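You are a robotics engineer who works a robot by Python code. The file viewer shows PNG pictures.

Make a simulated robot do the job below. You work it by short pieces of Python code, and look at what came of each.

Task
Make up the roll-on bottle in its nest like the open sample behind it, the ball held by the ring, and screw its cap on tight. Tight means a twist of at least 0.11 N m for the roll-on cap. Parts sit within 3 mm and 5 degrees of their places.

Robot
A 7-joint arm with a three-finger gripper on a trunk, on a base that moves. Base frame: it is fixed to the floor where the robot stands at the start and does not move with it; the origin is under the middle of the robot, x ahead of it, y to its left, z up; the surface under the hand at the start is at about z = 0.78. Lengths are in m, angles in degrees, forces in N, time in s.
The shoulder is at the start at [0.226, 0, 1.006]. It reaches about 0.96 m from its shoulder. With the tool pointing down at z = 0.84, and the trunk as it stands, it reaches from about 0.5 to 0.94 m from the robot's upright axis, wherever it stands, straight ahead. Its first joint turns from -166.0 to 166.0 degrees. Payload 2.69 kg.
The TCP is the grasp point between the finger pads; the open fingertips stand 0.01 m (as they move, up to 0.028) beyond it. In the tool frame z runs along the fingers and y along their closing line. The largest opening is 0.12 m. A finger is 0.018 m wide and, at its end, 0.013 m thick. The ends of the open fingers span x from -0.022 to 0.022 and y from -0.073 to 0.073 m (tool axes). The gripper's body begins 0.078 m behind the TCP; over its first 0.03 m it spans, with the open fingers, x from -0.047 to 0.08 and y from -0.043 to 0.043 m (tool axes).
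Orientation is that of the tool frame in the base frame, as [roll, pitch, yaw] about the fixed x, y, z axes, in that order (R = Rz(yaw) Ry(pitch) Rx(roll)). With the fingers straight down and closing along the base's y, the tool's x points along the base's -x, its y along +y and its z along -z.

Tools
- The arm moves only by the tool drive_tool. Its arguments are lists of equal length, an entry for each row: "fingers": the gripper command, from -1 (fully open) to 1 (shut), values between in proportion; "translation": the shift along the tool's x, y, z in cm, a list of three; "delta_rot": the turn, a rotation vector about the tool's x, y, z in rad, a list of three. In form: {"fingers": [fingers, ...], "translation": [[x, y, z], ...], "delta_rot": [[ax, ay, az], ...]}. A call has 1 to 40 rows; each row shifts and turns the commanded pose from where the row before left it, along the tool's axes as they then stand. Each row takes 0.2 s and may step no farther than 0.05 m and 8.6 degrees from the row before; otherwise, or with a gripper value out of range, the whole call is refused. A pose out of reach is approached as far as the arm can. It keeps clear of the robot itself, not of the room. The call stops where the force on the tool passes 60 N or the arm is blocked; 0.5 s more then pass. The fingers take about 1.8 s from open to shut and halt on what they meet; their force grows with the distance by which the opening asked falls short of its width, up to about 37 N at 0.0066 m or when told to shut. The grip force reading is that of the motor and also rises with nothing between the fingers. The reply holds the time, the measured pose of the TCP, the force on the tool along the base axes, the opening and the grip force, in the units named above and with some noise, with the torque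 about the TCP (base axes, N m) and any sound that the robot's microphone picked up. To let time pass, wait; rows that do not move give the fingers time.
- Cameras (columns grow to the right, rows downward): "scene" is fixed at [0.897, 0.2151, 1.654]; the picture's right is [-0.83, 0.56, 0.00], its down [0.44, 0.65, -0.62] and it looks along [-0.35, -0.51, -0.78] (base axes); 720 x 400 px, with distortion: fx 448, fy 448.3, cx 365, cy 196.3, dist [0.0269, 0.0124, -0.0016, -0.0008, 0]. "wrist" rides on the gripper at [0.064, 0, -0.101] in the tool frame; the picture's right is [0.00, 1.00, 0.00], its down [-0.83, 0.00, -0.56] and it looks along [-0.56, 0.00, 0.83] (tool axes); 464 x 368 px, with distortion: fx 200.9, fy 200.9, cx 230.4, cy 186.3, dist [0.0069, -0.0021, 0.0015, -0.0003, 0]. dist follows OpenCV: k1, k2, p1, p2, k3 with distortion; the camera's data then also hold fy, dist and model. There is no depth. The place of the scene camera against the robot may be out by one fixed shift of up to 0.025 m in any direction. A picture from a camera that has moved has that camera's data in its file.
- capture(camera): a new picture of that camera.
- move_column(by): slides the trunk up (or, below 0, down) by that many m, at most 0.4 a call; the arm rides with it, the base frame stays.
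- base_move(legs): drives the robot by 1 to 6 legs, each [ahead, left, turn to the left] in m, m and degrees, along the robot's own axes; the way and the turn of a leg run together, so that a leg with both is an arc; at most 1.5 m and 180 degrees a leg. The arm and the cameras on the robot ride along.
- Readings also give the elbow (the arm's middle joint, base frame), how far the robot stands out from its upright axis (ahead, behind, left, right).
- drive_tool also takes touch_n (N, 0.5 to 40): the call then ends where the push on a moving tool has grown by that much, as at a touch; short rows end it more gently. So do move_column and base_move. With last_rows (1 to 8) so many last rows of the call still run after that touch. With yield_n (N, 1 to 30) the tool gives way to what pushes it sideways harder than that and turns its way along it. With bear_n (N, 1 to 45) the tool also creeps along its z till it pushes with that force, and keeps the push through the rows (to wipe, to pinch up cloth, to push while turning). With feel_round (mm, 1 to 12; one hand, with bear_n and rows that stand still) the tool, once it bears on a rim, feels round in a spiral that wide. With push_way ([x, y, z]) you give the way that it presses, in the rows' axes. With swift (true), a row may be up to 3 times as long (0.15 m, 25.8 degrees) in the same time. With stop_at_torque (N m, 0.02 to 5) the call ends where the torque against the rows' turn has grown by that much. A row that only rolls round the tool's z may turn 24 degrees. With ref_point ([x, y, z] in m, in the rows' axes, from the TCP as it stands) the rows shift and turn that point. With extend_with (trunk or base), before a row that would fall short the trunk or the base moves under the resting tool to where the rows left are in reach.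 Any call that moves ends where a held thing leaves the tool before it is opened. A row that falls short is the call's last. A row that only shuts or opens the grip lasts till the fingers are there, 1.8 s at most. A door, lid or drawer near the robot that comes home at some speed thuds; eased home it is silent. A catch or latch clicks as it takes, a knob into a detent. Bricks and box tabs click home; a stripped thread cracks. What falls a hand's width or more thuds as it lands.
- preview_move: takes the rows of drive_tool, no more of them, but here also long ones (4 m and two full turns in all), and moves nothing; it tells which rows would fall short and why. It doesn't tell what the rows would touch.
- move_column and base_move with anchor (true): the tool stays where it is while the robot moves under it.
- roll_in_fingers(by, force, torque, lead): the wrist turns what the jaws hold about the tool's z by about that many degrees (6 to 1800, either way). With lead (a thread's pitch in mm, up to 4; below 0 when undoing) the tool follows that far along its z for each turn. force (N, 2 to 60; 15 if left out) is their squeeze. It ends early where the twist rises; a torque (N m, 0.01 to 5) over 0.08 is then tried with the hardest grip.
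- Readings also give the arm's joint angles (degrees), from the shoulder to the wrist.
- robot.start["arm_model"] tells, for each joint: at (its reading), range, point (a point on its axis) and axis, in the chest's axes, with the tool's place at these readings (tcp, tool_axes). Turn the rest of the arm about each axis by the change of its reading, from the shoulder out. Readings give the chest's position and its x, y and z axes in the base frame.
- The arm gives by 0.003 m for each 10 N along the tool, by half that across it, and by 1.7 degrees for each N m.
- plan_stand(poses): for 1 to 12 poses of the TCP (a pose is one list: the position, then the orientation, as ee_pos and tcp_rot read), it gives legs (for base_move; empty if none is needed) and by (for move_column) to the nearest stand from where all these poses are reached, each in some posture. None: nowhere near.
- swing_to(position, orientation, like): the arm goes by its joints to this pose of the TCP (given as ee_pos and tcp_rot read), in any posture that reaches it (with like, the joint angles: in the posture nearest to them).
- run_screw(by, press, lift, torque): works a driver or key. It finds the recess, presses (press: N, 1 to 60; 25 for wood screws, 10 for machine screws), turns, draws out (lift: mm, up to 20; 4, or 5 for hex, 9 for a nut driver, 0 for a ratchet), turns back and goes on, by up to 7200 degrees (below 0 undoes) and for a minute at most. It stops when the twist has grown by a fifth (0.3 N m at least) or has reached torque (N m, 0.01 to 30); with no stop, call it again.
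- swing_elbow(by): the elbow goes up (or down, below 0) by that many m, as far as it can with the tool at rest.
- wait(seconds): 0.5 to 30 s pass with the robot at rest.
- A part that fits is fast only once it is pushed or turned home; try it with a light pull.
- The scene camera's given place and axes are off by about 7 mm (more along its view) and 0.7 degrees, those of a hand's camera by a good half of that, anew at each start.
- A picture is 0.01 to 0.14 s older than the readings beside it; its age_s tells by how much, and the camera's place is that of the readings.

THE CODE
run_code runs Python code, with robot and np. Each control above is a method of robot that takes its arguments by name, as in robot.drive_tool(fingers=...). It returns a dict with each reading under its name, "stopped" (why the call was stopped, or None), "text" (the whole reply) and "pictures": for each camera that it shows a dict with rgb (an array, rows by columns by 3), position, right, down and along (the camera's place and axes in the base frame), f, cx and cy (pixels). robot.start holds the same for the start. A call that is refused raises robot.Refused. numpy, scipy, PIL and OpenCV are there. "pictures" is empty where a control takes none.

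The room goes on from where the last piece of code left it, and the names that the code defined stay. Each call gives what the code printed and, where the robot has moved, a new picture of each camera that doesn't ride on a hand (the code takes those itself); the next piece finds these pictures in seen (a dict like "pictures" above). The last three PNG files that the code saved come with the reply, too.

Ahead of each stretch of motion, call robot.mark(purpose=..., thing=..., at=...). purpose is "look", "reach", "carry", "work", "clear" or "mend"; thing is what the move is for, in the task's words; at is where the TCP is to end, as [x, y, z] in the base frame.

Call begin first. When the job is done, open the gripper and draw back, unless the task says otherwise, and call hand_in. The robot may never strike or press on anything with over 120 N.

Request:
begin()

```text
The code runs in /workdir/runs/start0.
time_s: 0.0
ee_pos: [0.5561, -0.1437, 1.0767]
tcp_rot: [179.9, 0.0, -179.9]
wrist_force: [0.0, 0.4, -0.8]
torque: [0.01, 0.03, 0.01]
opening: 0.1201
grip_force: 0.1
joint angles: [-38.7, 112.4, 55.4, 109.7, 54.8, 111.4, 95.1]
elbow: [0.4972, 0.18, 1.1623]
trunk travel left (down, up): [-0.583, 0.03]
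robot x, y, heading: [0.0001, -0.0, -0.2]
stands out: [0.603, 0.306, 0.306, 0.306]
chest position: [0.1259, -0.0001, 1.0065]
chest axes: [[1.0, 0.0, 0.0], [0.0, 1.0, 0.0], [0.0, 0.0, 1.0]]
at 0 s; pictures: scene
```

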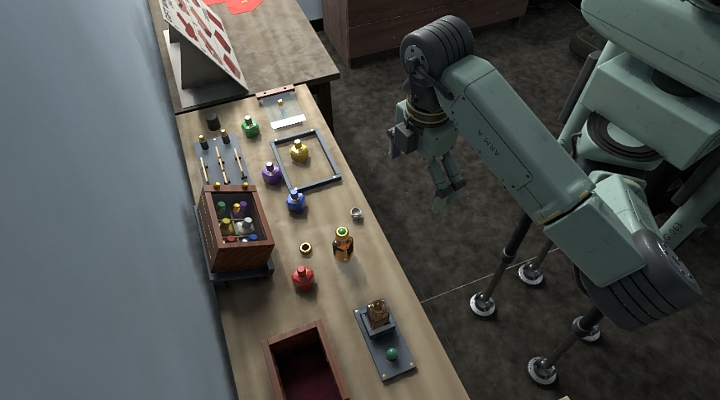

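```python
from PIL import Image
import cv2
print(robot.start.keys())
s=robot.start['pictures']['scene']
print({k:v for k,v in s.items() if k!='rgb'})
print(robot.start['arm_model'])
im=Image.fromarray(s['rgb'])
im.crop((160,70,460,400)).resize((1200,1320),Image.BICUBIC).save('a.png')
w=robot.capture(camera='wrist')
print(w['text'])
p=w['pictures']['wrist']
print({k:v for k,v in p.items() if k!='rgb'})
Image.fromarray(p['rgb']).resize((1392,1104),Image.BICUBIC).save('b.png')
```

```text
dict_keys(['stopped', 'text', 'time_s', 'ee_pos', 'tcp_rot', 'wrist_force', 'torque', 'opening', 'grip_force', 'joint angles', 'elbow', 'trunk travel left (down, up)', 'robot x, y, heading', 'stands out', 'chest position', 'chest axes', 'pictures', 'arm_model'])
{'position': array([0.897 , 0.2151, 1.654 ]), 'right': array([-0.8259,  0.5638,  0.    ]), 'down': array([ 0.4409,  0.6459, -0.6232]), 'along': array([-0.3513, -0.5147, -0.7821]), 'f': 448.0, 'cx': 365.0, 'cy': 196.3, 'fy': 448.3, 'dist': array([ 0.0269,  0.0124, -0.0016, -0.0008,  0.    ]), 'model': 'radial', 'age_s': 0.05}
{'at': [-38.7, 112.45, 55.41, 109.67, 54.82, 111.41, 95.12], 'range': [[-164.0, 164.0], [-66.0, 124.0], [-147.0, 147.0], [2.0, 147.0], [-164.0, 164.0], [-115.0, 115.0], [-172.0, 172.0]], 'point': [[0.1, 0.0, 0.1], [0.1, 0.0, 0.0], [0.1779, 0.0624, 0.0412], [0.3719, 0.1806, 0.156], [0.4094, 0.0837, 0.217], [0.4297, -0.1432, 0.3065], [0.4297, -0.1433, 0.2365]], 'axis': [[0.0, 0.0, -1.0], [0.6253, -0.7804, 0.0], [0.7213, 0.5779, 0.3818], [0.6003, -0.2465, -0.7609], [0.0826, -0.9271, 0.3655], [0.9961, 0.0888, -0.0001], [0.0, -0.0006, -1.0]], 'slides': [False, False, False, False, False, False, False], 'tcp': [0.4297, -0.1433, 0.0711], 'tool_axes': [[-1.0, 0.0006, 0.0], [0.0006, 1.0, -0.0006], [0.0, -0.0006, -1.0]]}
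taken
{'position': array([ 0.4902, -0.143 ,  1.178 ]), 'right': array([-0.0051,  1.    , -0.0012]), 'down': array([0.831 , 0.005 , 0.5561]), 'along': array([ 0.5561,  0.0019, -0.831 ]), 'f': 200.9, 'cx': 230.4, 'cy': 186.3, 'fy': 200.9, 'dist': array([ 0.0069, -0.0021,  0.0015, -0.0003,  0.    ]), 'model': 'radial', 'age_s': 0.017}
at 0 s; pictures: a.png, b.png
```

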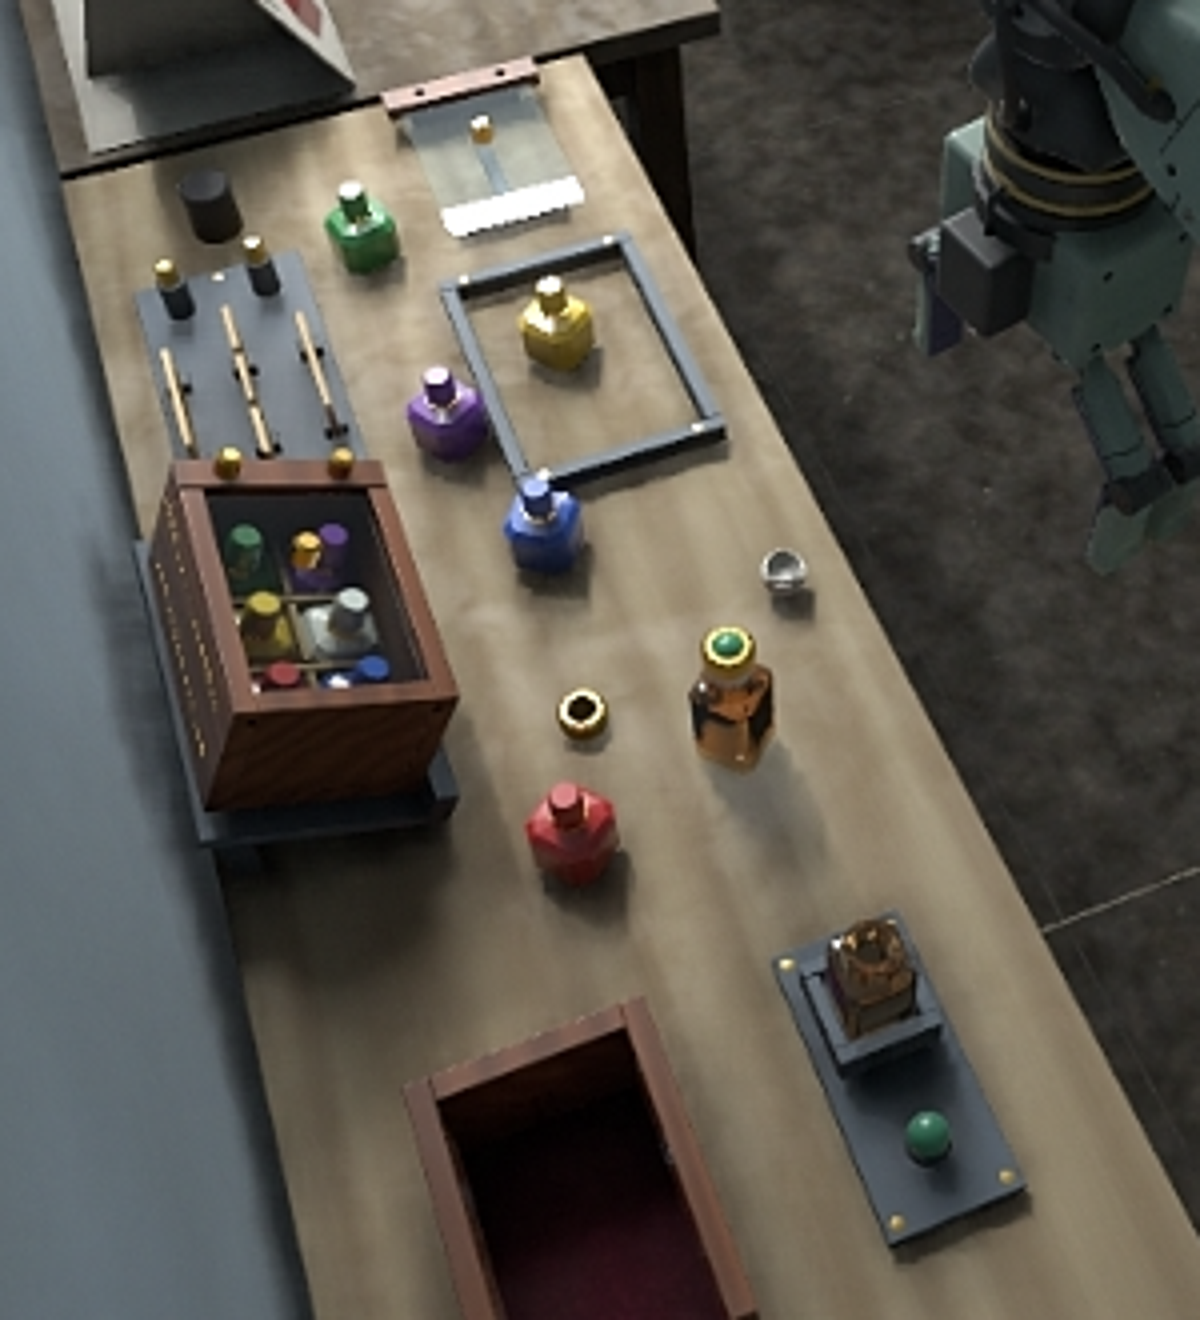

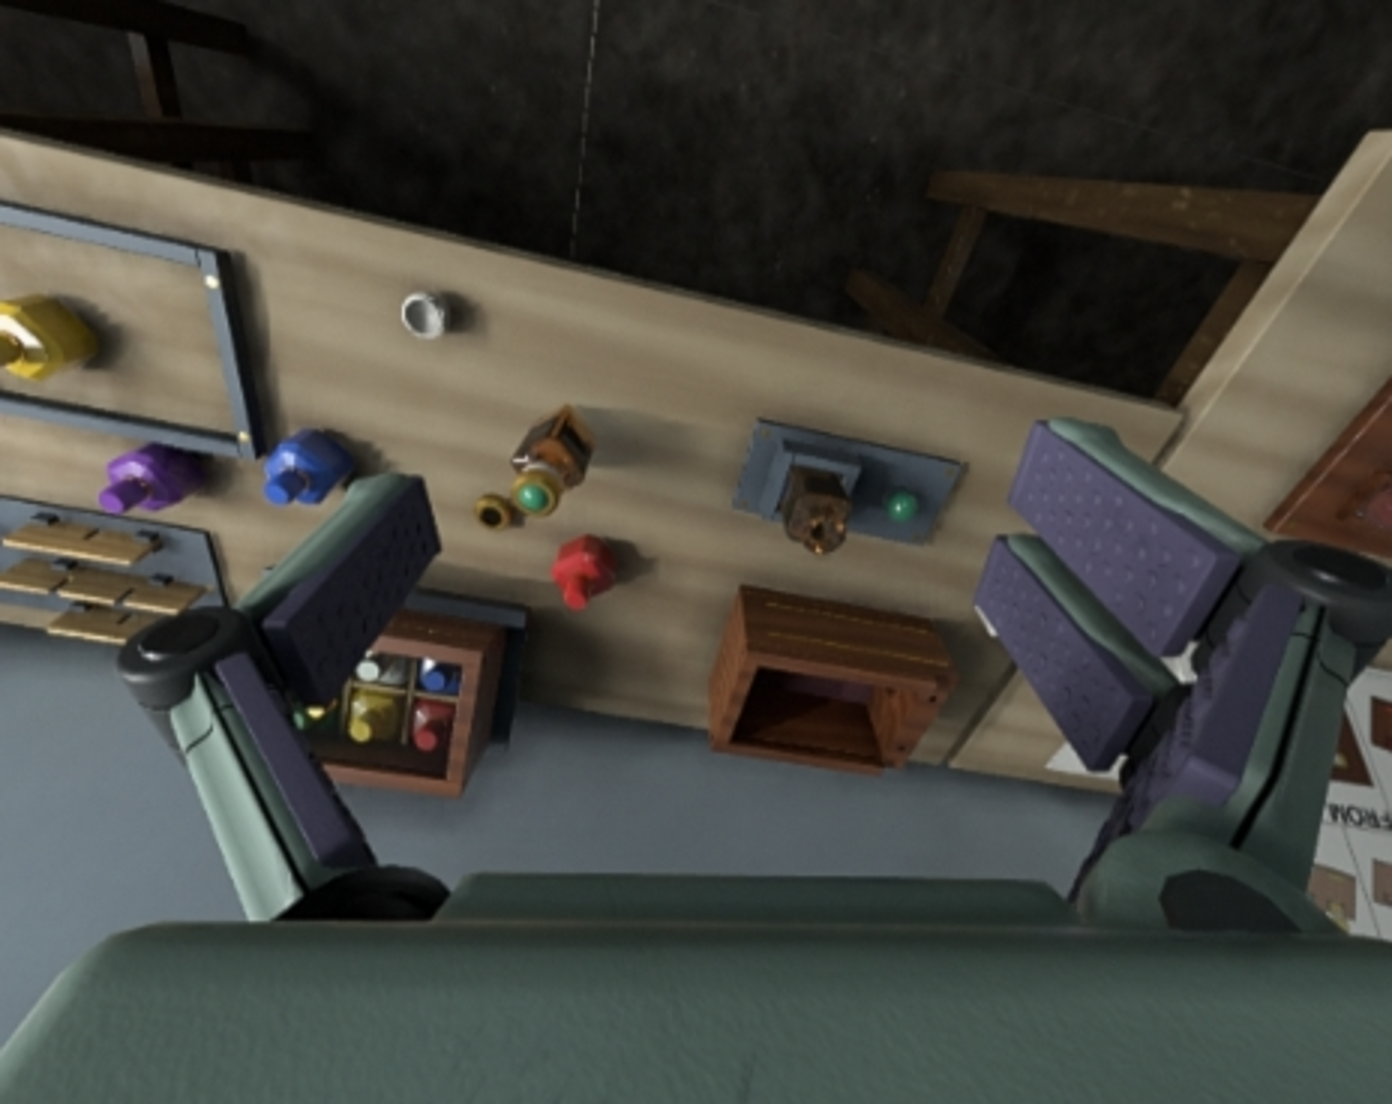

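```python
def avg(cam,n=8):
    ps=[robot.capture(camera=cam)['pictures'][cam] for _ in range(n)]
    q=dict(ps[0]); q['rgb']=np.mean([x['rgb'].astype(float) for x in ps],0).round().astype(np.uint8)
    for k in ('position','right','down','along'): q[k]=np.mean([x[k] for x in ps],0)
    return q
S0=avg('scene',12); W0=avg('wrist',12)
def crop(p,cx,cy,r,sc):
    im=Image.fromarray(p['rgb'])
    return im.crop((cx-r,cy-r,cx+r,cy+r)).resize((2*r*sc,2*r*sc),Image.LANCZOS)
def sheet(ims,cols,name):
    w=max(i.size[0] for i in ims);h=max(i.size[1] for i in ims)
    rows=(len(ims)+cols-1)//cols
    o=Image.new('RGB',(w*cols,h*rows))
    for k,i in enumerate(ims): o.paste(i,((k%cols)*w,(k//cols)*h))
    o.save(name)
sheet([crop(S0,356,213,20,14),crop(S0,343,245,20,14),crop(S0,305,248,20,14),crop(S0,378,316,20,14),crop(S0,392,354,20,14),crop(S0,212,121,20,14)],3,'a.png')
sheet([crop(W0,142,105,20,14),crop(W0,183,154,20,14),crop(W0,164,170,20,14),crop(W0,272,166,20,14),crop(W0,301,169,20,14)],3,'b.png')
def K(p): return np.array([[p['f'],0,p['cx']],[0,p.get('fy',p['f']),p['cy']],[0,0,1]])
def ray(p,u,v):
    x,y=cv2.undistortPoints(np.array([[[u,v]]],float),K(p),np.array(p['dist']))[0,0]
    d=x*np.array(p['right'])+y*np.array(p['down'])+np.array(p['along'])
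    return np.array(p['position']),d/np.linalg.norm(d)
def onz(p,u,v,z):
    o,d=ray(p,u,v); return o+d*(z-o[2])/d[2]
def proj(p,X):
    X=np.atleast_2d(X)-np.array(p['position'])
    c=np.stack([X@np.array(p['right']),X@np.array(p['down']),X@np.array(p['along'])],1)
    return cv2.projectPoints(c,np.zeros(3),np.zeros(3),K(p),np.array(p['dist']))[0][:,0]
def tri(obs):
    A=np.zeros((3,3));b=np.zeros(3);rs=[ray(*o) for o in obs]
    for o,d in rs:
        M=np.eye(3)-np.outer(d,d);A+=M;b+=M@o
    X=np.linalg.solve(A,b)
    return X,[np.linalg.norm(np.cross(X-o,d)) for o,d in rs]
np.set_printoptions(precision=4,suppress=True)
for n,a,b in [('cap',(355.6,212),(141,105)),('sample ball',(341.5,231),(177.5,165.5)),('ring',(305,247.5),(163.6,171)),('ball',(391.6,353.6),(300.3,168.5)),('mouth',(377.6,305),(273,178))]:
    print(n,tri([(S0,*a),(W0,*b)]))
```

```text
cap (array([ 0.5671, -0.2987,  0.8234]), [np.float64(0.006122587121330072), np.float64(0.006122587121329986)])
sample ball (array([ 0.6448, -0.2326,  0.8919]), [np.float64(0.005373217643216942), np.float64(0.005373217643217102)])
ring (array([ 0.7061, -0.2921,  0.803 ]), [np.float64(0.006891956622122087), np.float64(0.006891956622122098)])
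ball (array([0.6898, 0.0012, 0.8129]), [np.float64(0.0007016686358760415), np.float64(0.0007016686358761396)])
mouth (array([ 0.6738, -0.0687,  0.8778]), [np.float64(0.0010349201518097), np.float64(0.001034920151809756)])
at 0 s; pictures: a.png, b.png
```

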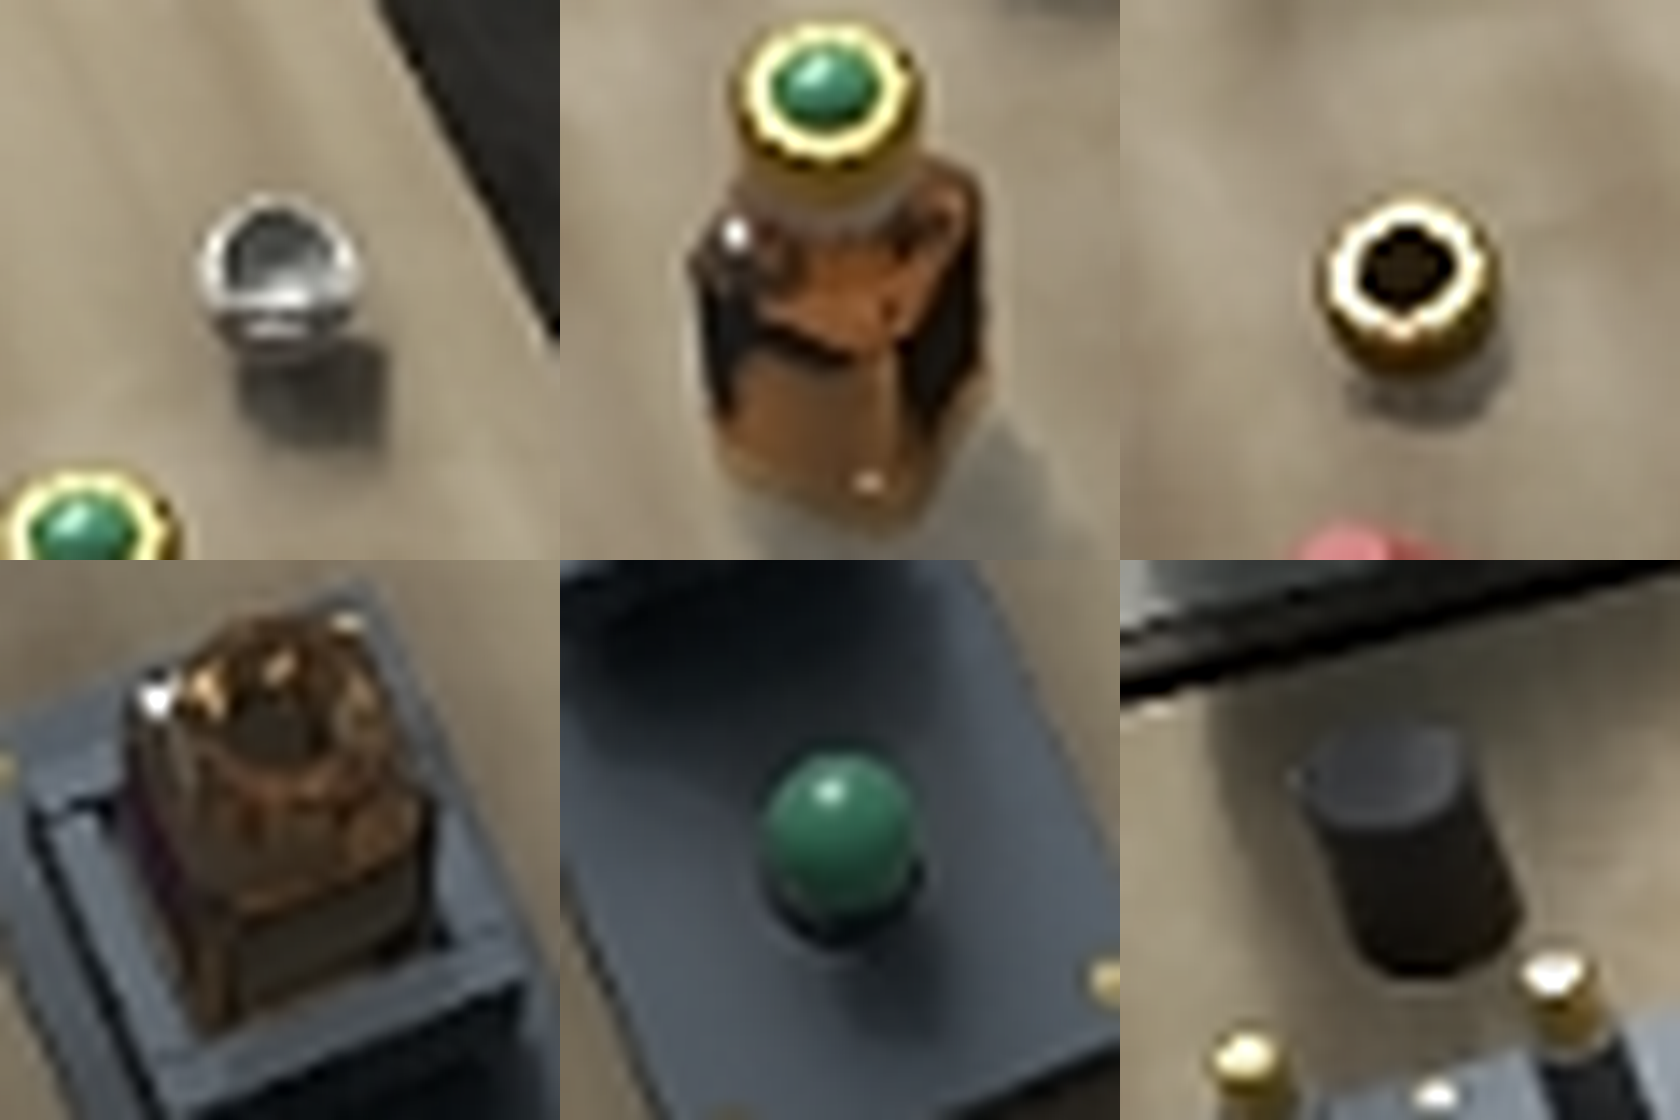

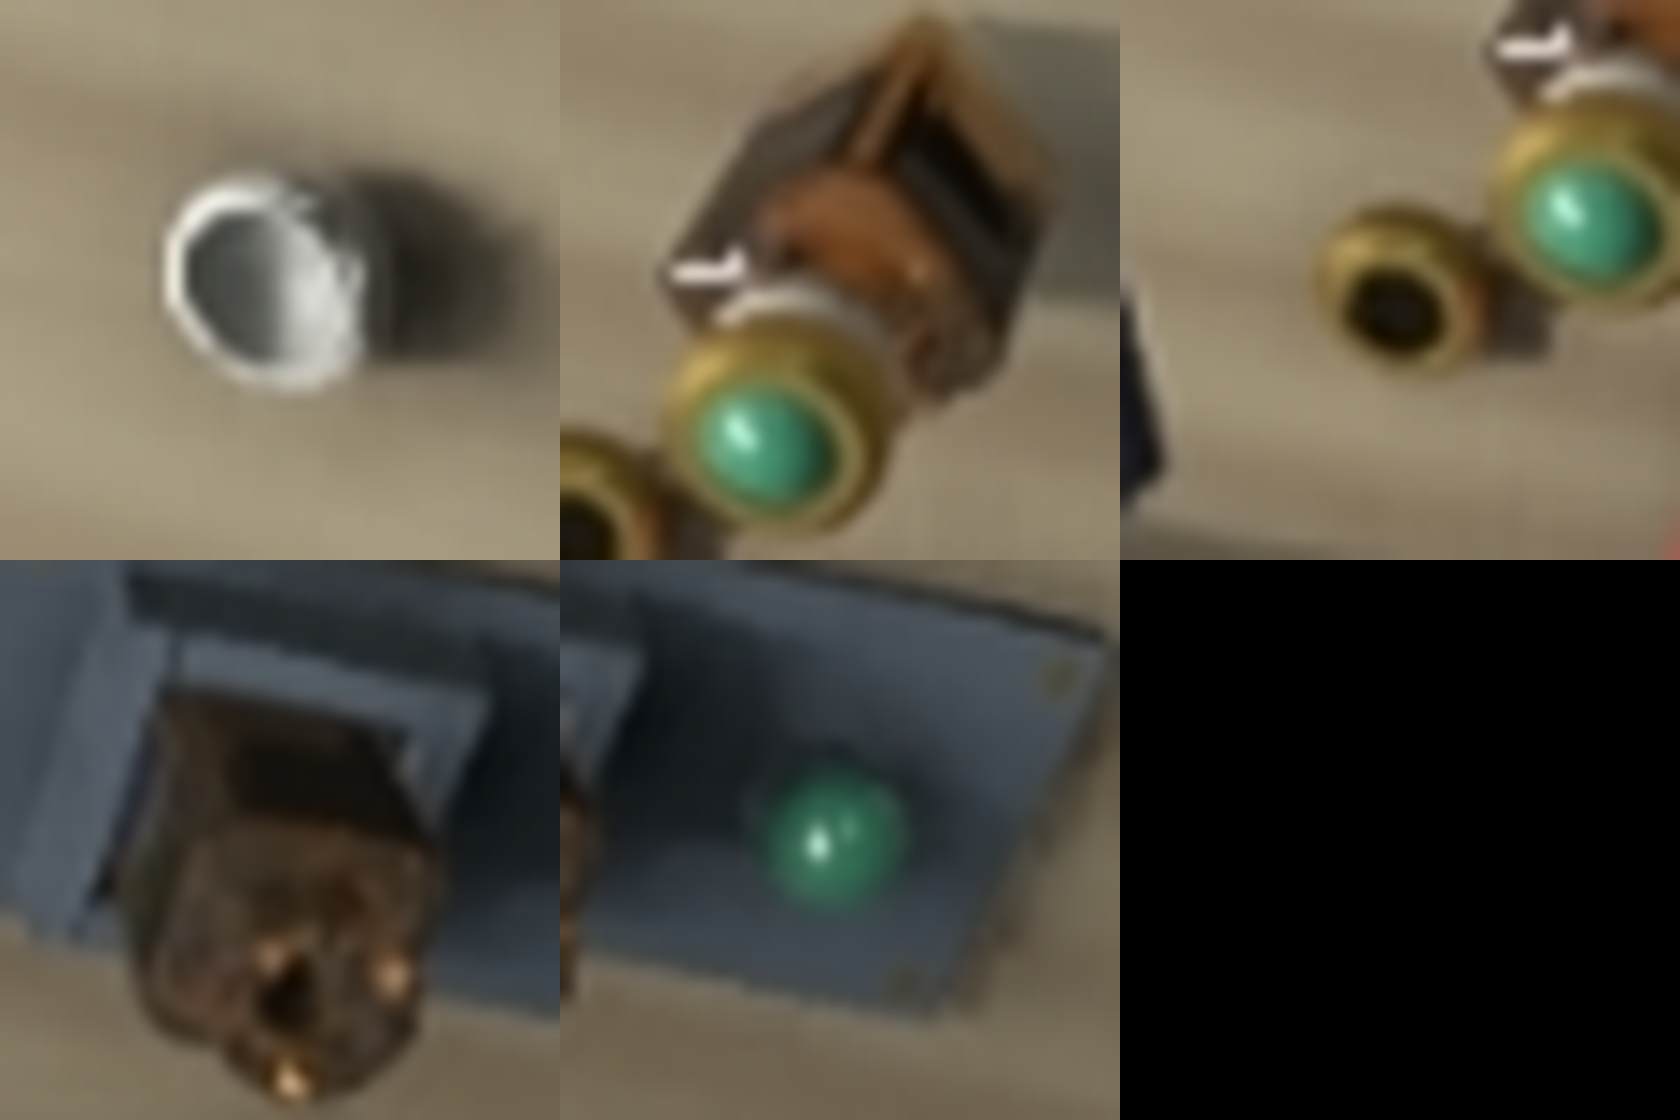

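```python
from scipy.spatial.transform import Rotation as Rot
from scipy.optimize import least_squares
ps=[robot.capture(camera='wrist') for _ in range(4)]
print(ps[0].keys())
for q in ps: print(q['pictures']['wrist']['position'],q['pictures']['wrist']['along'],q['pictures']['wrist']['right'])
print('housing',onz(W0,140.4,104.8,0.805),onz(S0,355.5,211.5,0.805))
print('ring',onz(W0,163.3,171.6,0.792),onz(S0,305,246.5,0.792))
print('ball',onz(W0,300,168.5,0.80),onz(S0,391.5,353,0.80))
print('cap top',onz(S0,210.3,116,0.825),'cap base',onz(S0,214.3,126,0.78))
Image.fromarray(S0['rgb']).crop((165,85,345,225)).resize((1440,1120),Image.LANCZOS).save('a.png')
Image.fromarray(W0['rgb']).crop((0,50,340,230)).resize((1700,900),Image.LANCZOS).save('b.png')
Image.fromarray(S0['rgb']).crop((280,260,440,400)).resize((1280,1120),Image.LANCZOS).save('c.png')
c=onz(S0,210.3,116,0.825)
for yaw in (180,150,120,90):
    print(yaw,robot.plan_stand(poses=[[c[0],c[1],0.81,180,0,yaw],[c[0],c[1],0.92,180,0,yaw],[0.57,-0.31,0.8,180,0,yaw],[0.68,-0.07,0.95,180,0,yaw],[0.69,0,0.8,180,0,yaw]]))
```

```text
dict_keys(['stopped', 'text', 'taken', 'pictures'])
[ 0.4902 -0.143   1.178 ] [ 0.5561  0.0019 -0.831 ] [-0.0051  1.     -0.0012]
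[ 0.4902 -0.143   1.178 ] [ 0.5561  0.0019 -0.831 ] [-0.0051  1.     -0.0012]
[ 0.4902 -0.143   1.178 ] [ 0.5561  0.0019 -0.831 ] [-0.0051  1.     -0.0012]
[ 0.4902 -0.143   1.178 ] [ 0.5561  0.0019 -0.831 ] [-0.0051  1.     -0.0012]
housing [ 0.5683 -0.301   0.805 ] [ 0.56   -0.3184  0.805 ]
ring [ 0.7103 -0.2901  0.792 ] [ 0.7033 -0.3089  0.792 ]
ball [0.6964 0.0063 0.8   ] [ 0.6866 -0.0036  0.8   ]
cap top [ 0.7165 -0.8016  0.825 ] cap base [ 0.7137 -0.8108  0.78  ]
180 {'stopped': None, 'text': 'legs: [[0.075, -0.45, 0.0]]\nby: 0.0', 'legs': [[0.075, -0.45, 0.0]], 'by': 0.0, 'pictures': {}}
150 {'stopped': None, 'text': 'legs: [[0.075, -0.45, 0.0]]\nby: 0.0', 'legs': [[0.075, -0.45, 0.0]], 'by': 0.0, 'pictures': {}}
120 {'stopped': None, 'text': 'legs: [[0.075, -0.45, 0.0]]\nby: 0.0', 'legs': [[0.075, -0.45, 0.0]], 'by': 0.0, 'pictures': {}}
90 {'stopped': None, 'text': 'legs: [[0.075, -0.45, 0.0]]\nby: 0.0', 'legs': [[0.075, -0.45, 0.0]], 'by': 0.0, 'pictures': {}}
at 0 s; pictures: scene, a.png, b.png, c.png
```

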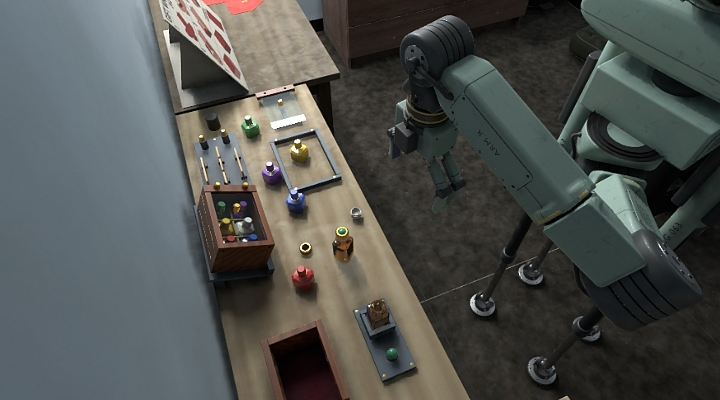

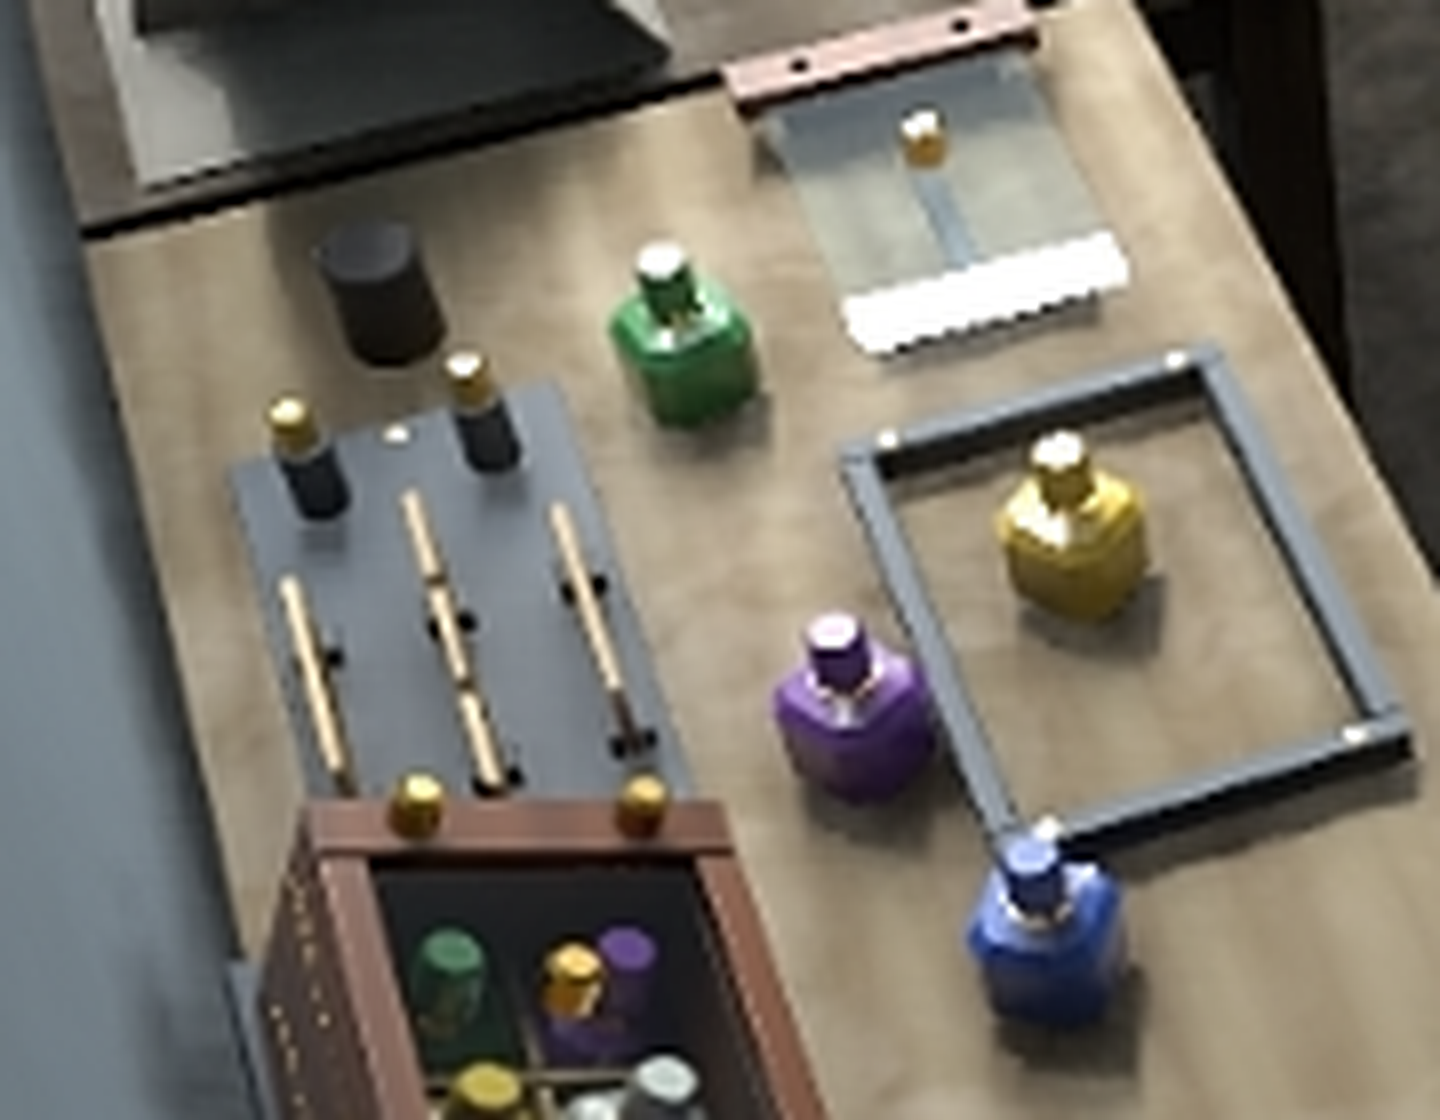

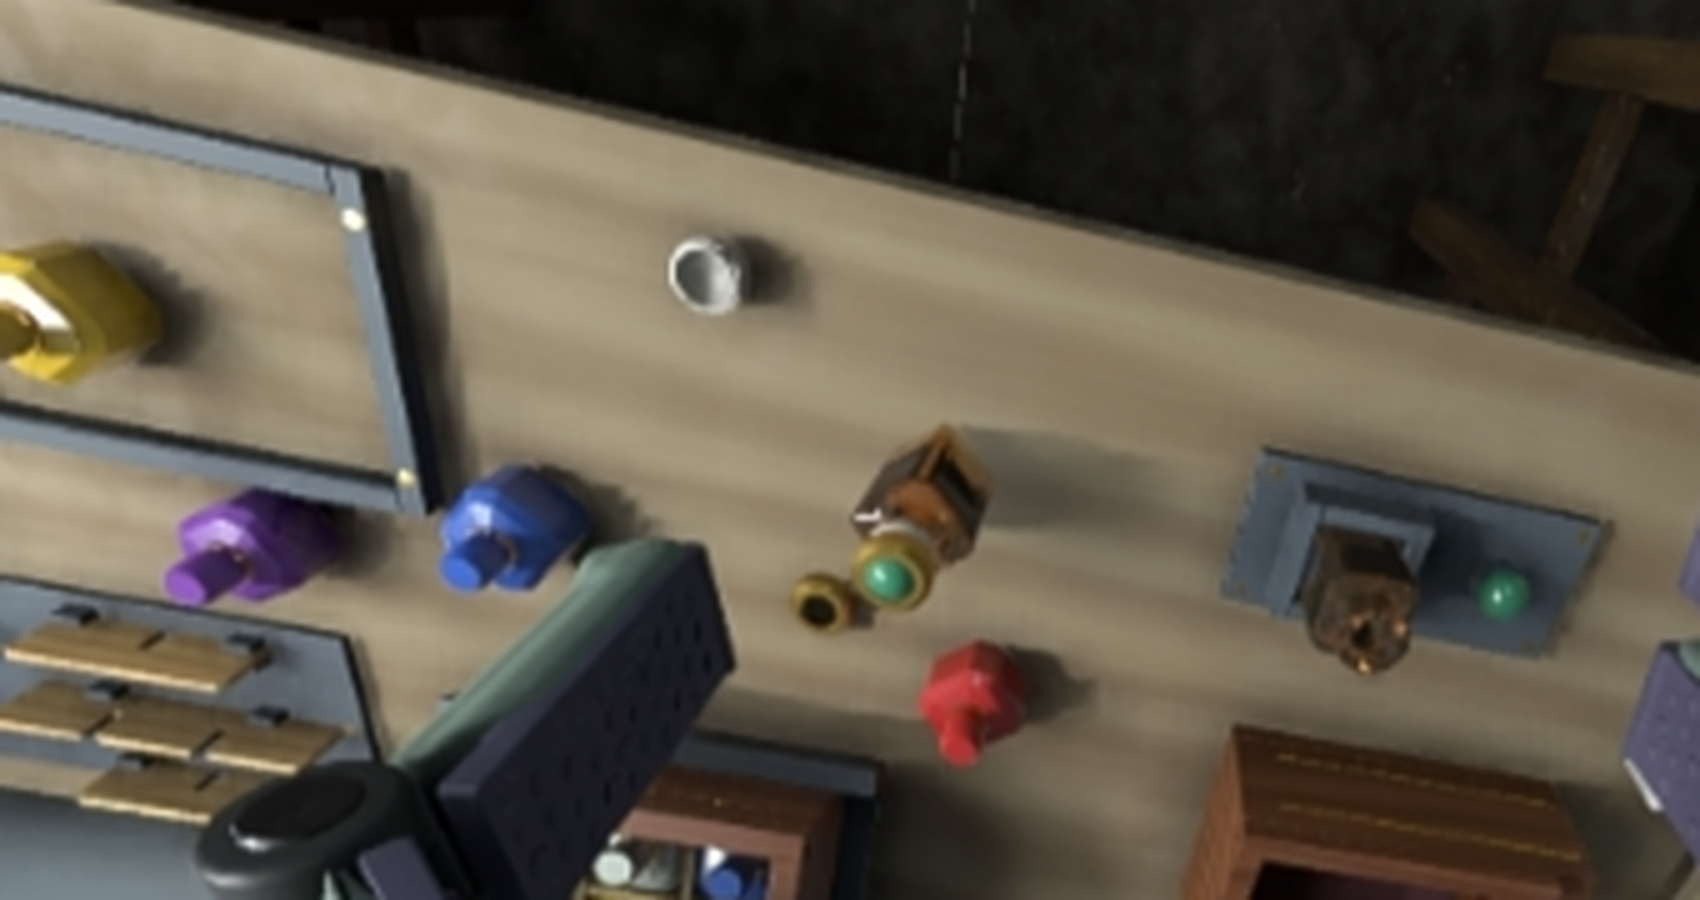

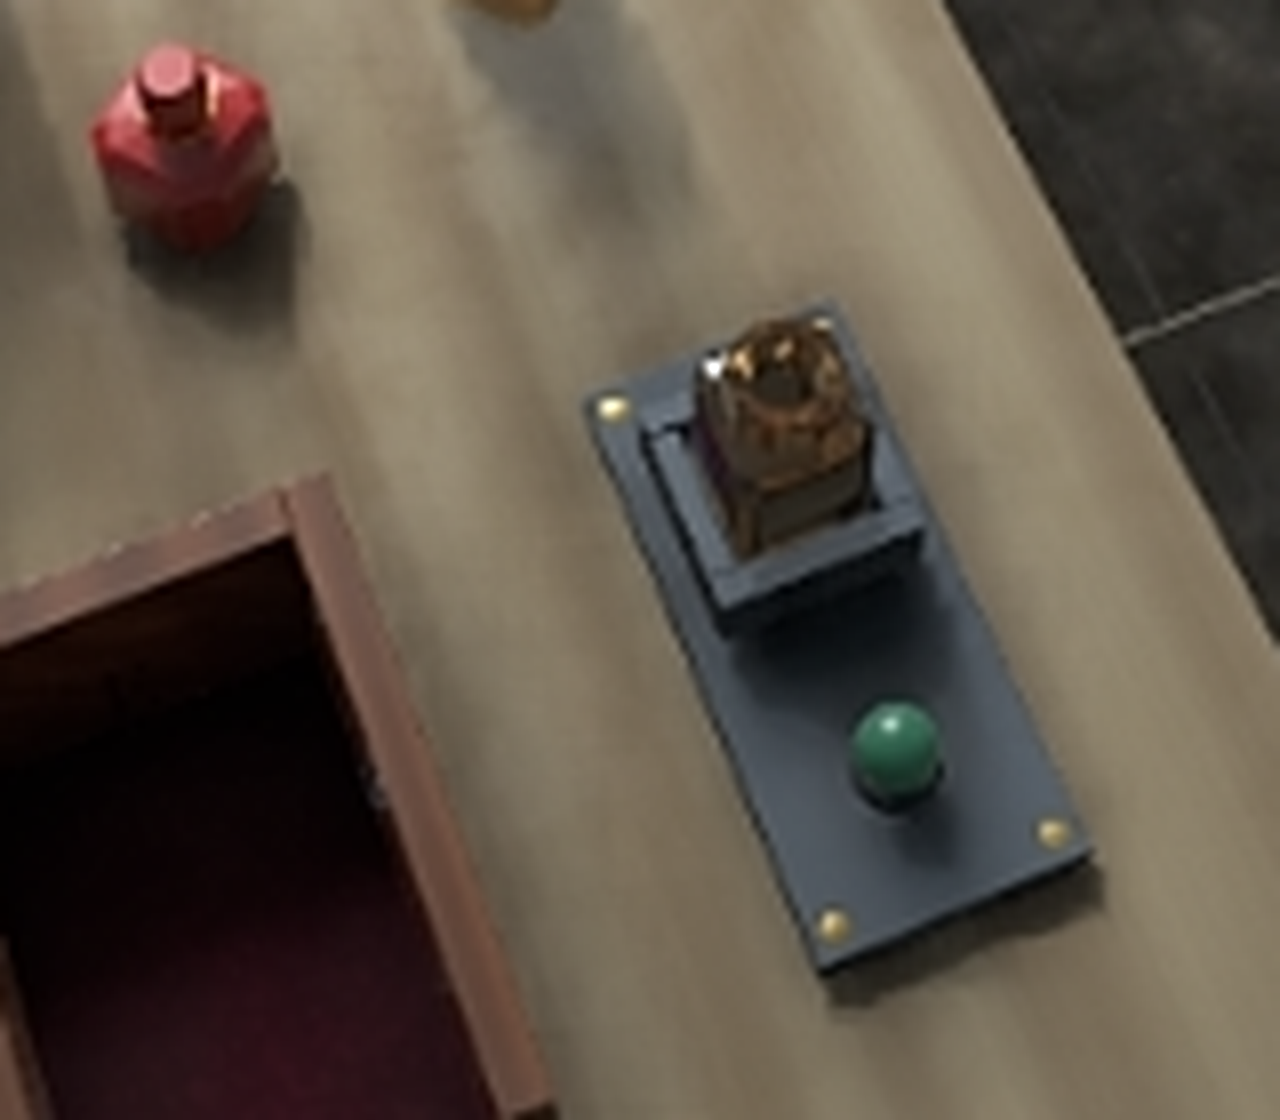

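```python
print('table edge',[onz(W0,u/3,v/3,0.78) for u,v in [(0,130),(575,262),(1180,410)]])
print('table edge S',[onz(S0,u,v,0.78) for u,v in [(306,84),(420,302),(470,399),(339,73),(176,115),(237,399)]])
print('feet',[onz(S0,u,v,0.0) for u,v in [(483,307),(530,275),(541,372),(588,329),(585,50),(350,68),(527,15)]])
print('sign',[onz(S0,u,v,0.78) for u,v in [(183,107),(248,93)]])
print('base circle px',proj(S0,[[0.3*np.cos(a),0.3*np.sin(a),0] for a in np.arange(0,6.28,0.785)]))
print('base circle px new',proj(S0,[[0.3*np.cos(a),-0.4+0.3*np.sin(a),0] for a in np.arange(0,6.28,0.785)]))
P=[[0.725,-0.79,0.81,180,0,170],[0.725,-0.79,0.96,180,0,170],[0.57,-0.30,0.8,180,0,170],[0.57,-0.30,0.96,180,0,170],[0.68,-0.065,0.98,180,0,170],[0.695,0.005,0.8,180,0,170]]
for d in [(0,-0.3),(0,-0.35),(0,-0.4),(0.03,-0.4),(0.05,-0.42),(0.075,-0.45)]:
    Q=[[p[0]-d[0],p[1]-d[1]]+p[2:] for p in P]
    print(d,robot.plan_stand(poses=Q)['text'].replace('\n',' '))
g=(np.clip((S0['rgb']/255.)**0.55,0,1)*255).astype(np.uint8)
Image.fromarray(g).resize((1800,1000),Image.LANCZOS).save('a.png')
```

```text
table edge [array([ 0.4807, -0.5144,  0.78  ]), array([ 0.5433, -0.2126,  0.78  ]), array([0.6324, 0.1894, 0.78  ])]
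table edge S [array([ 0.4046, -0.8309,  0.78  ]), array([ 0.5689, -0.0609,  0.78  ]), array([0.6128, 0.1389, 0.78  ]), array([ 0.2902, -0.8204,  0.78  ]), array([ 0.7864, -0.9154,  0.78  ]), array([ 0.9635, -0.1012,  0.78  ])]
feet [array([ 0.0845, -0.1513,  0.    ]), array([-0.1742, -0.146 ,  0.    ]), array([0.0871, 0.1455, 0.    ]), array([-0.1816,  0.1357,  0.    ]), array([-1.6494, -1.0621,  0.    ]), array([-0.3331, -1.7488,  0.    ]), array([-1.6606, -1.558 ,  0.    ])]
sign [array([ 0.7573, -0.9381,  0.78  ]), array([ 0.572 , -0.8913,  0.78  ])]
base circle px [[468.5779 371.5246]
 [530.8588 410.1696]
 [593.3528 396.1453]
 [610.6265 341.2993]
 [579.3458 286.2348]
 [524.5288 259.03  ]
 [472.94   268.6496]
 [448.0665 311.969 ]]
base circle px new [[401.0086 287.5215]
 [452.1571 317.0548]
 [507.8493 305.8832]
 [528.7288 263.2327]
 [506.9467 219.6888]
 [460.7107 197.8703]
 [413.5682 205.7555]
 [387.7075 240.6188]]
(0, -0.3) legs: [[0.075, -0.15, 0.0]] by: 0.0
(0, -0.35) legs: [[0.075, -0.075, 0.0]] by: 0.0
(0, -0.4) legs: [[0.075, 0.0, 0.0]] by: 0.0
(0.03, -0.4) legs: [[0.075, -0.075, 0.0]] by: 0.0
(0.05, -0.42) legs: [] by: 0.0
(0.075, -0.45) legs: [] by: 0.0
at 0 s; pictures: scene, a.png
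```

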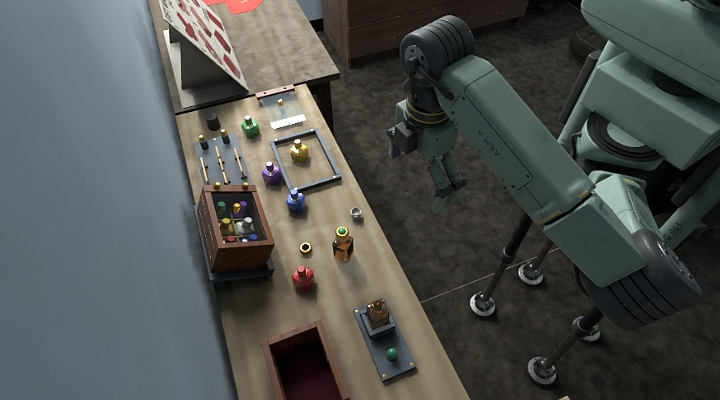

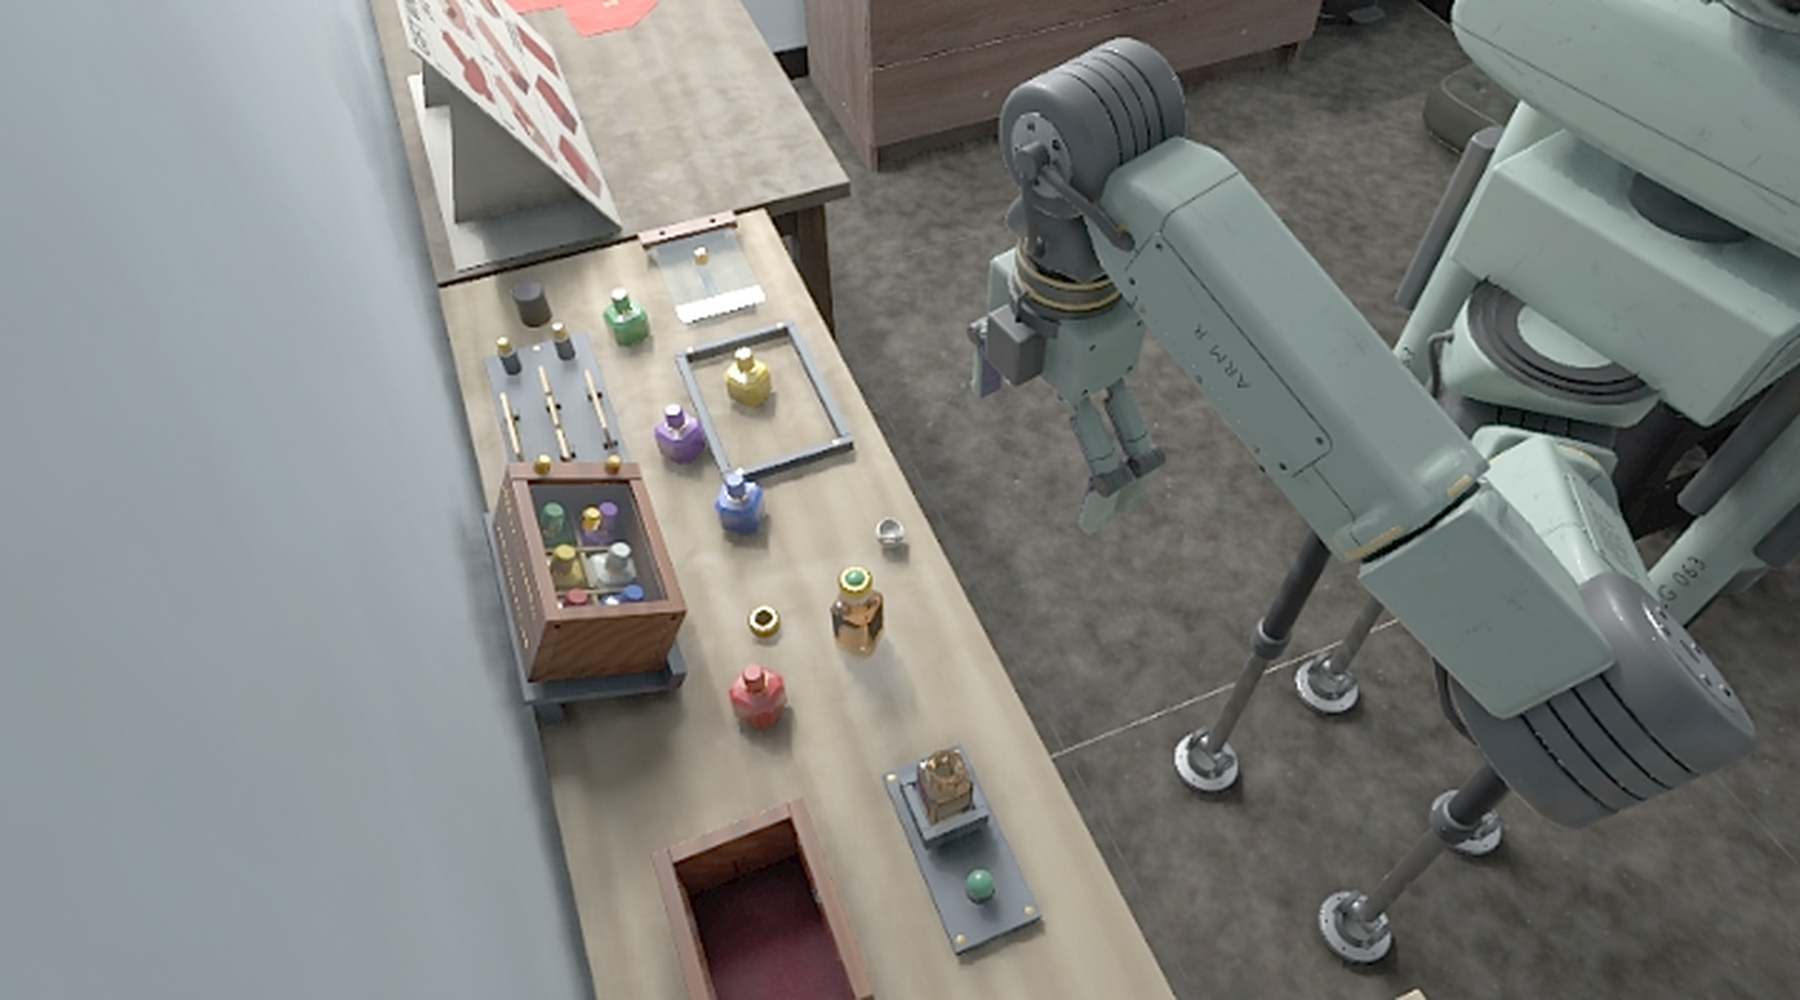

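```python
from scipy.spatial.transform import Slerp
last=robot.start
LOG=[]
def Rof(rpy): return Rot.from_euler('xyz',rpy,degrees=True)
def Rdown(yaw): return Rof([180,0,yaw])
def fcmd(op): return float(np.clip(1-op/0.06,-1,1))
fcur=-1.0
def show(r):
    print(r['text'])
def rows_from(pts,Rs,p0,R0):
    T=[];D=[];p=np.array(p0,float);R=R0
    for q,Q in zip(pts,Rs):
        T.append((R.inv().apply(np.array(q)-p)*100).round(4).tolist())
        D.append((R.inv()*Q).as_rotvec().round(6).tolist())
        p=np.array(q);R=Q
    return T,D
def plan(way,Rend=None,op=None,step=0.035,rnd=0.04,nmin=2,fspan=(0,1),rspan=(0,1)):
    p0=np.array(last['ee_pos'],float);R0=Rof(last['tcp_rot'])
    if Rend is None: Rend=R0
    W=[p0]+[np.array(w,float) for w in way]
    P=[W[0]]
    for i in range(1,len(W)-1):
        a,b,c=W[i-1],W[i],W[i+1]
        la,lc=np.linalg.norm(a-b),np.linalg.norm(c-b)
        A=b+(a-b)/la*min(rnd,la*0.5);C=b+(c-b)/lc*min(rnd,lc*0.5)
        for t in np.linspace(0,1,12): P.append((1-t)**2*A+2*t*(1-t)*b+t*t*C)
    P.append(W[-1]);P=np.array(P)
    s=np.r_[0,np.cumsum(np.linalg.norm(np.diff(P,axis=0),axis=1))];L=s[-1]
    ang=np.degrees((R0.inv()*Rend).magnitude())
    n=int(min(40,max(nmin,np.ceil(1.5*L/step),np.ceil(1.5*ang/7.5/(rspan[1]-rspan[0])))))
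    t=np.arange(1,n+1)/n;u=3*t*t-2*t**3
    pts=np.stack([np.interp(u*L,s,P[:,k]) for k in range(3)],1)
    sl=Slerp([0,1],Rot.concatenate([R0,Rend]))
    Rs=[sl(float(np.clip((x-rspan[0])/(rspan[1]-rspan[0]),0,1))) for x in u]
    T,D=rows_from(pts,Rs,p0,R0)
    f1=fcur if op is None else fcmd(op)
    F=[float(fcur+(f1-fcur)*np.clip((x-fspan[0])/(fspan[1]-fspan[0]),0,1)) for x in t]
    return dict(fingers=F,translation=T,delta_rot=D)
def drive(rows,**kw):
    global last,fcur
    r=robot.drive_tool(**rows,**kw)
    last=r;fcur=rows['fingers'][-1];LOG.append(r)
    show(r);return r
def go(way,Rend=None,op=None,kw={},**k):
    return drive(plan(way,Rend,op,**k),**kw)
V={}
def view(name,n=10):
    p=avg('wrist',n);p['ee']=np.array(last['ee_pos']);p['rot']=np.array(last['tcp_rot']);p['op']=last['opening'];p['q']=last['joint angles']
    V[name]=p;return p
W0.update(ee=np.array(last['ee_pos']),rot=np.array(last['tcp_rot']),op=last['opening'],q=last['joint angles']);V['start']=W0
def big(p,name,sc=3,box=None,gam=1.0):
    a=p['rgb']
    if gam!=1: a=(np.clip((a/255.)**gam,0,1)*255).astype(np.uint8)
    im=Image.fromarray(a)
    if box: im=im.crop(box)
    im=im.resize((im.size[0]*sc,im.size[1]*sc),Image.LANCZOS)
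    if name: im.save(name)
    return im
rows=plan([[0.567,-0.301,0.96],[0.567,-0.301,0.89]],Rdown(180),0.06,rnd=0.08)
print(robot.preview_move(**rows)['text'])
robot.mark(purpose='reach',thing='ball housing of the roll-on bottle',at=[0.567,-0.301,0.82])
drive(rows)
p=view('h1');big(p,'a.png')
print({k:v for k,v in p.items() if k!='rgb'})
```

```text
every row is in reach
time_s: 2.9
ee_pos: [0.5665, -0.3008, 0.891]
tcp_rot: [-180.0, 0.2, -180.0]
wrist_force: [0.0, 0.1, -0.4]
torque: [0.0, 0.01, -0.02]
opening: 0.06
grip_force: 0.0
joint angles: [-15.8, 105.1, 82.2, 110.3, 73.4, 91.8, 84.2]
elbow: [0.5702, 0.0609, 1.1056]
joints allow a turn about the tool's z of: [90.0, -260.0]
trunk travel left (down, up): [-0.583, 0.03]
robot x, y, heading: [0.0001, -0.0, -0.2]
stands out: [0.646, 0.306, 0.306, 0.351]
chest position: [0.1259, -0.0001, 1.0066]
chest axes: [[1.0, 0.0, 0.0], [0.0, 1.0, 0.0], [0.0, 0.0, 1.0]]
{'position': array([ 0.5012, -0.3006,  0.992 ]), 'right': array([-0.0061,  1.    , -0.001 ]), 'down': array([0.829 , 0.0057, 0.5592]), 'along': array([ 0.5591,  0.0025, -0.8291]), 'f': 200.9, 'cx': 230.4, 'cy': 186.3, 'fy': 200.9, 'dist': array([ 0.0069, -0.0021,  0.0015, -0.0003,  0.    ]), 'model': 'radial', 'age_s': 0.03, 'ee': array([ 0.5665, -0.3008,  0.891 ]), 'rot': array([-180. ,    0.2, -180. ]), 'op': 0.06, 'q': [-15.8, 105.1, 82.2, 110.3, 73.4, 91.8, 84.2]}
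at 3 s; pictures: scene, a.png
```

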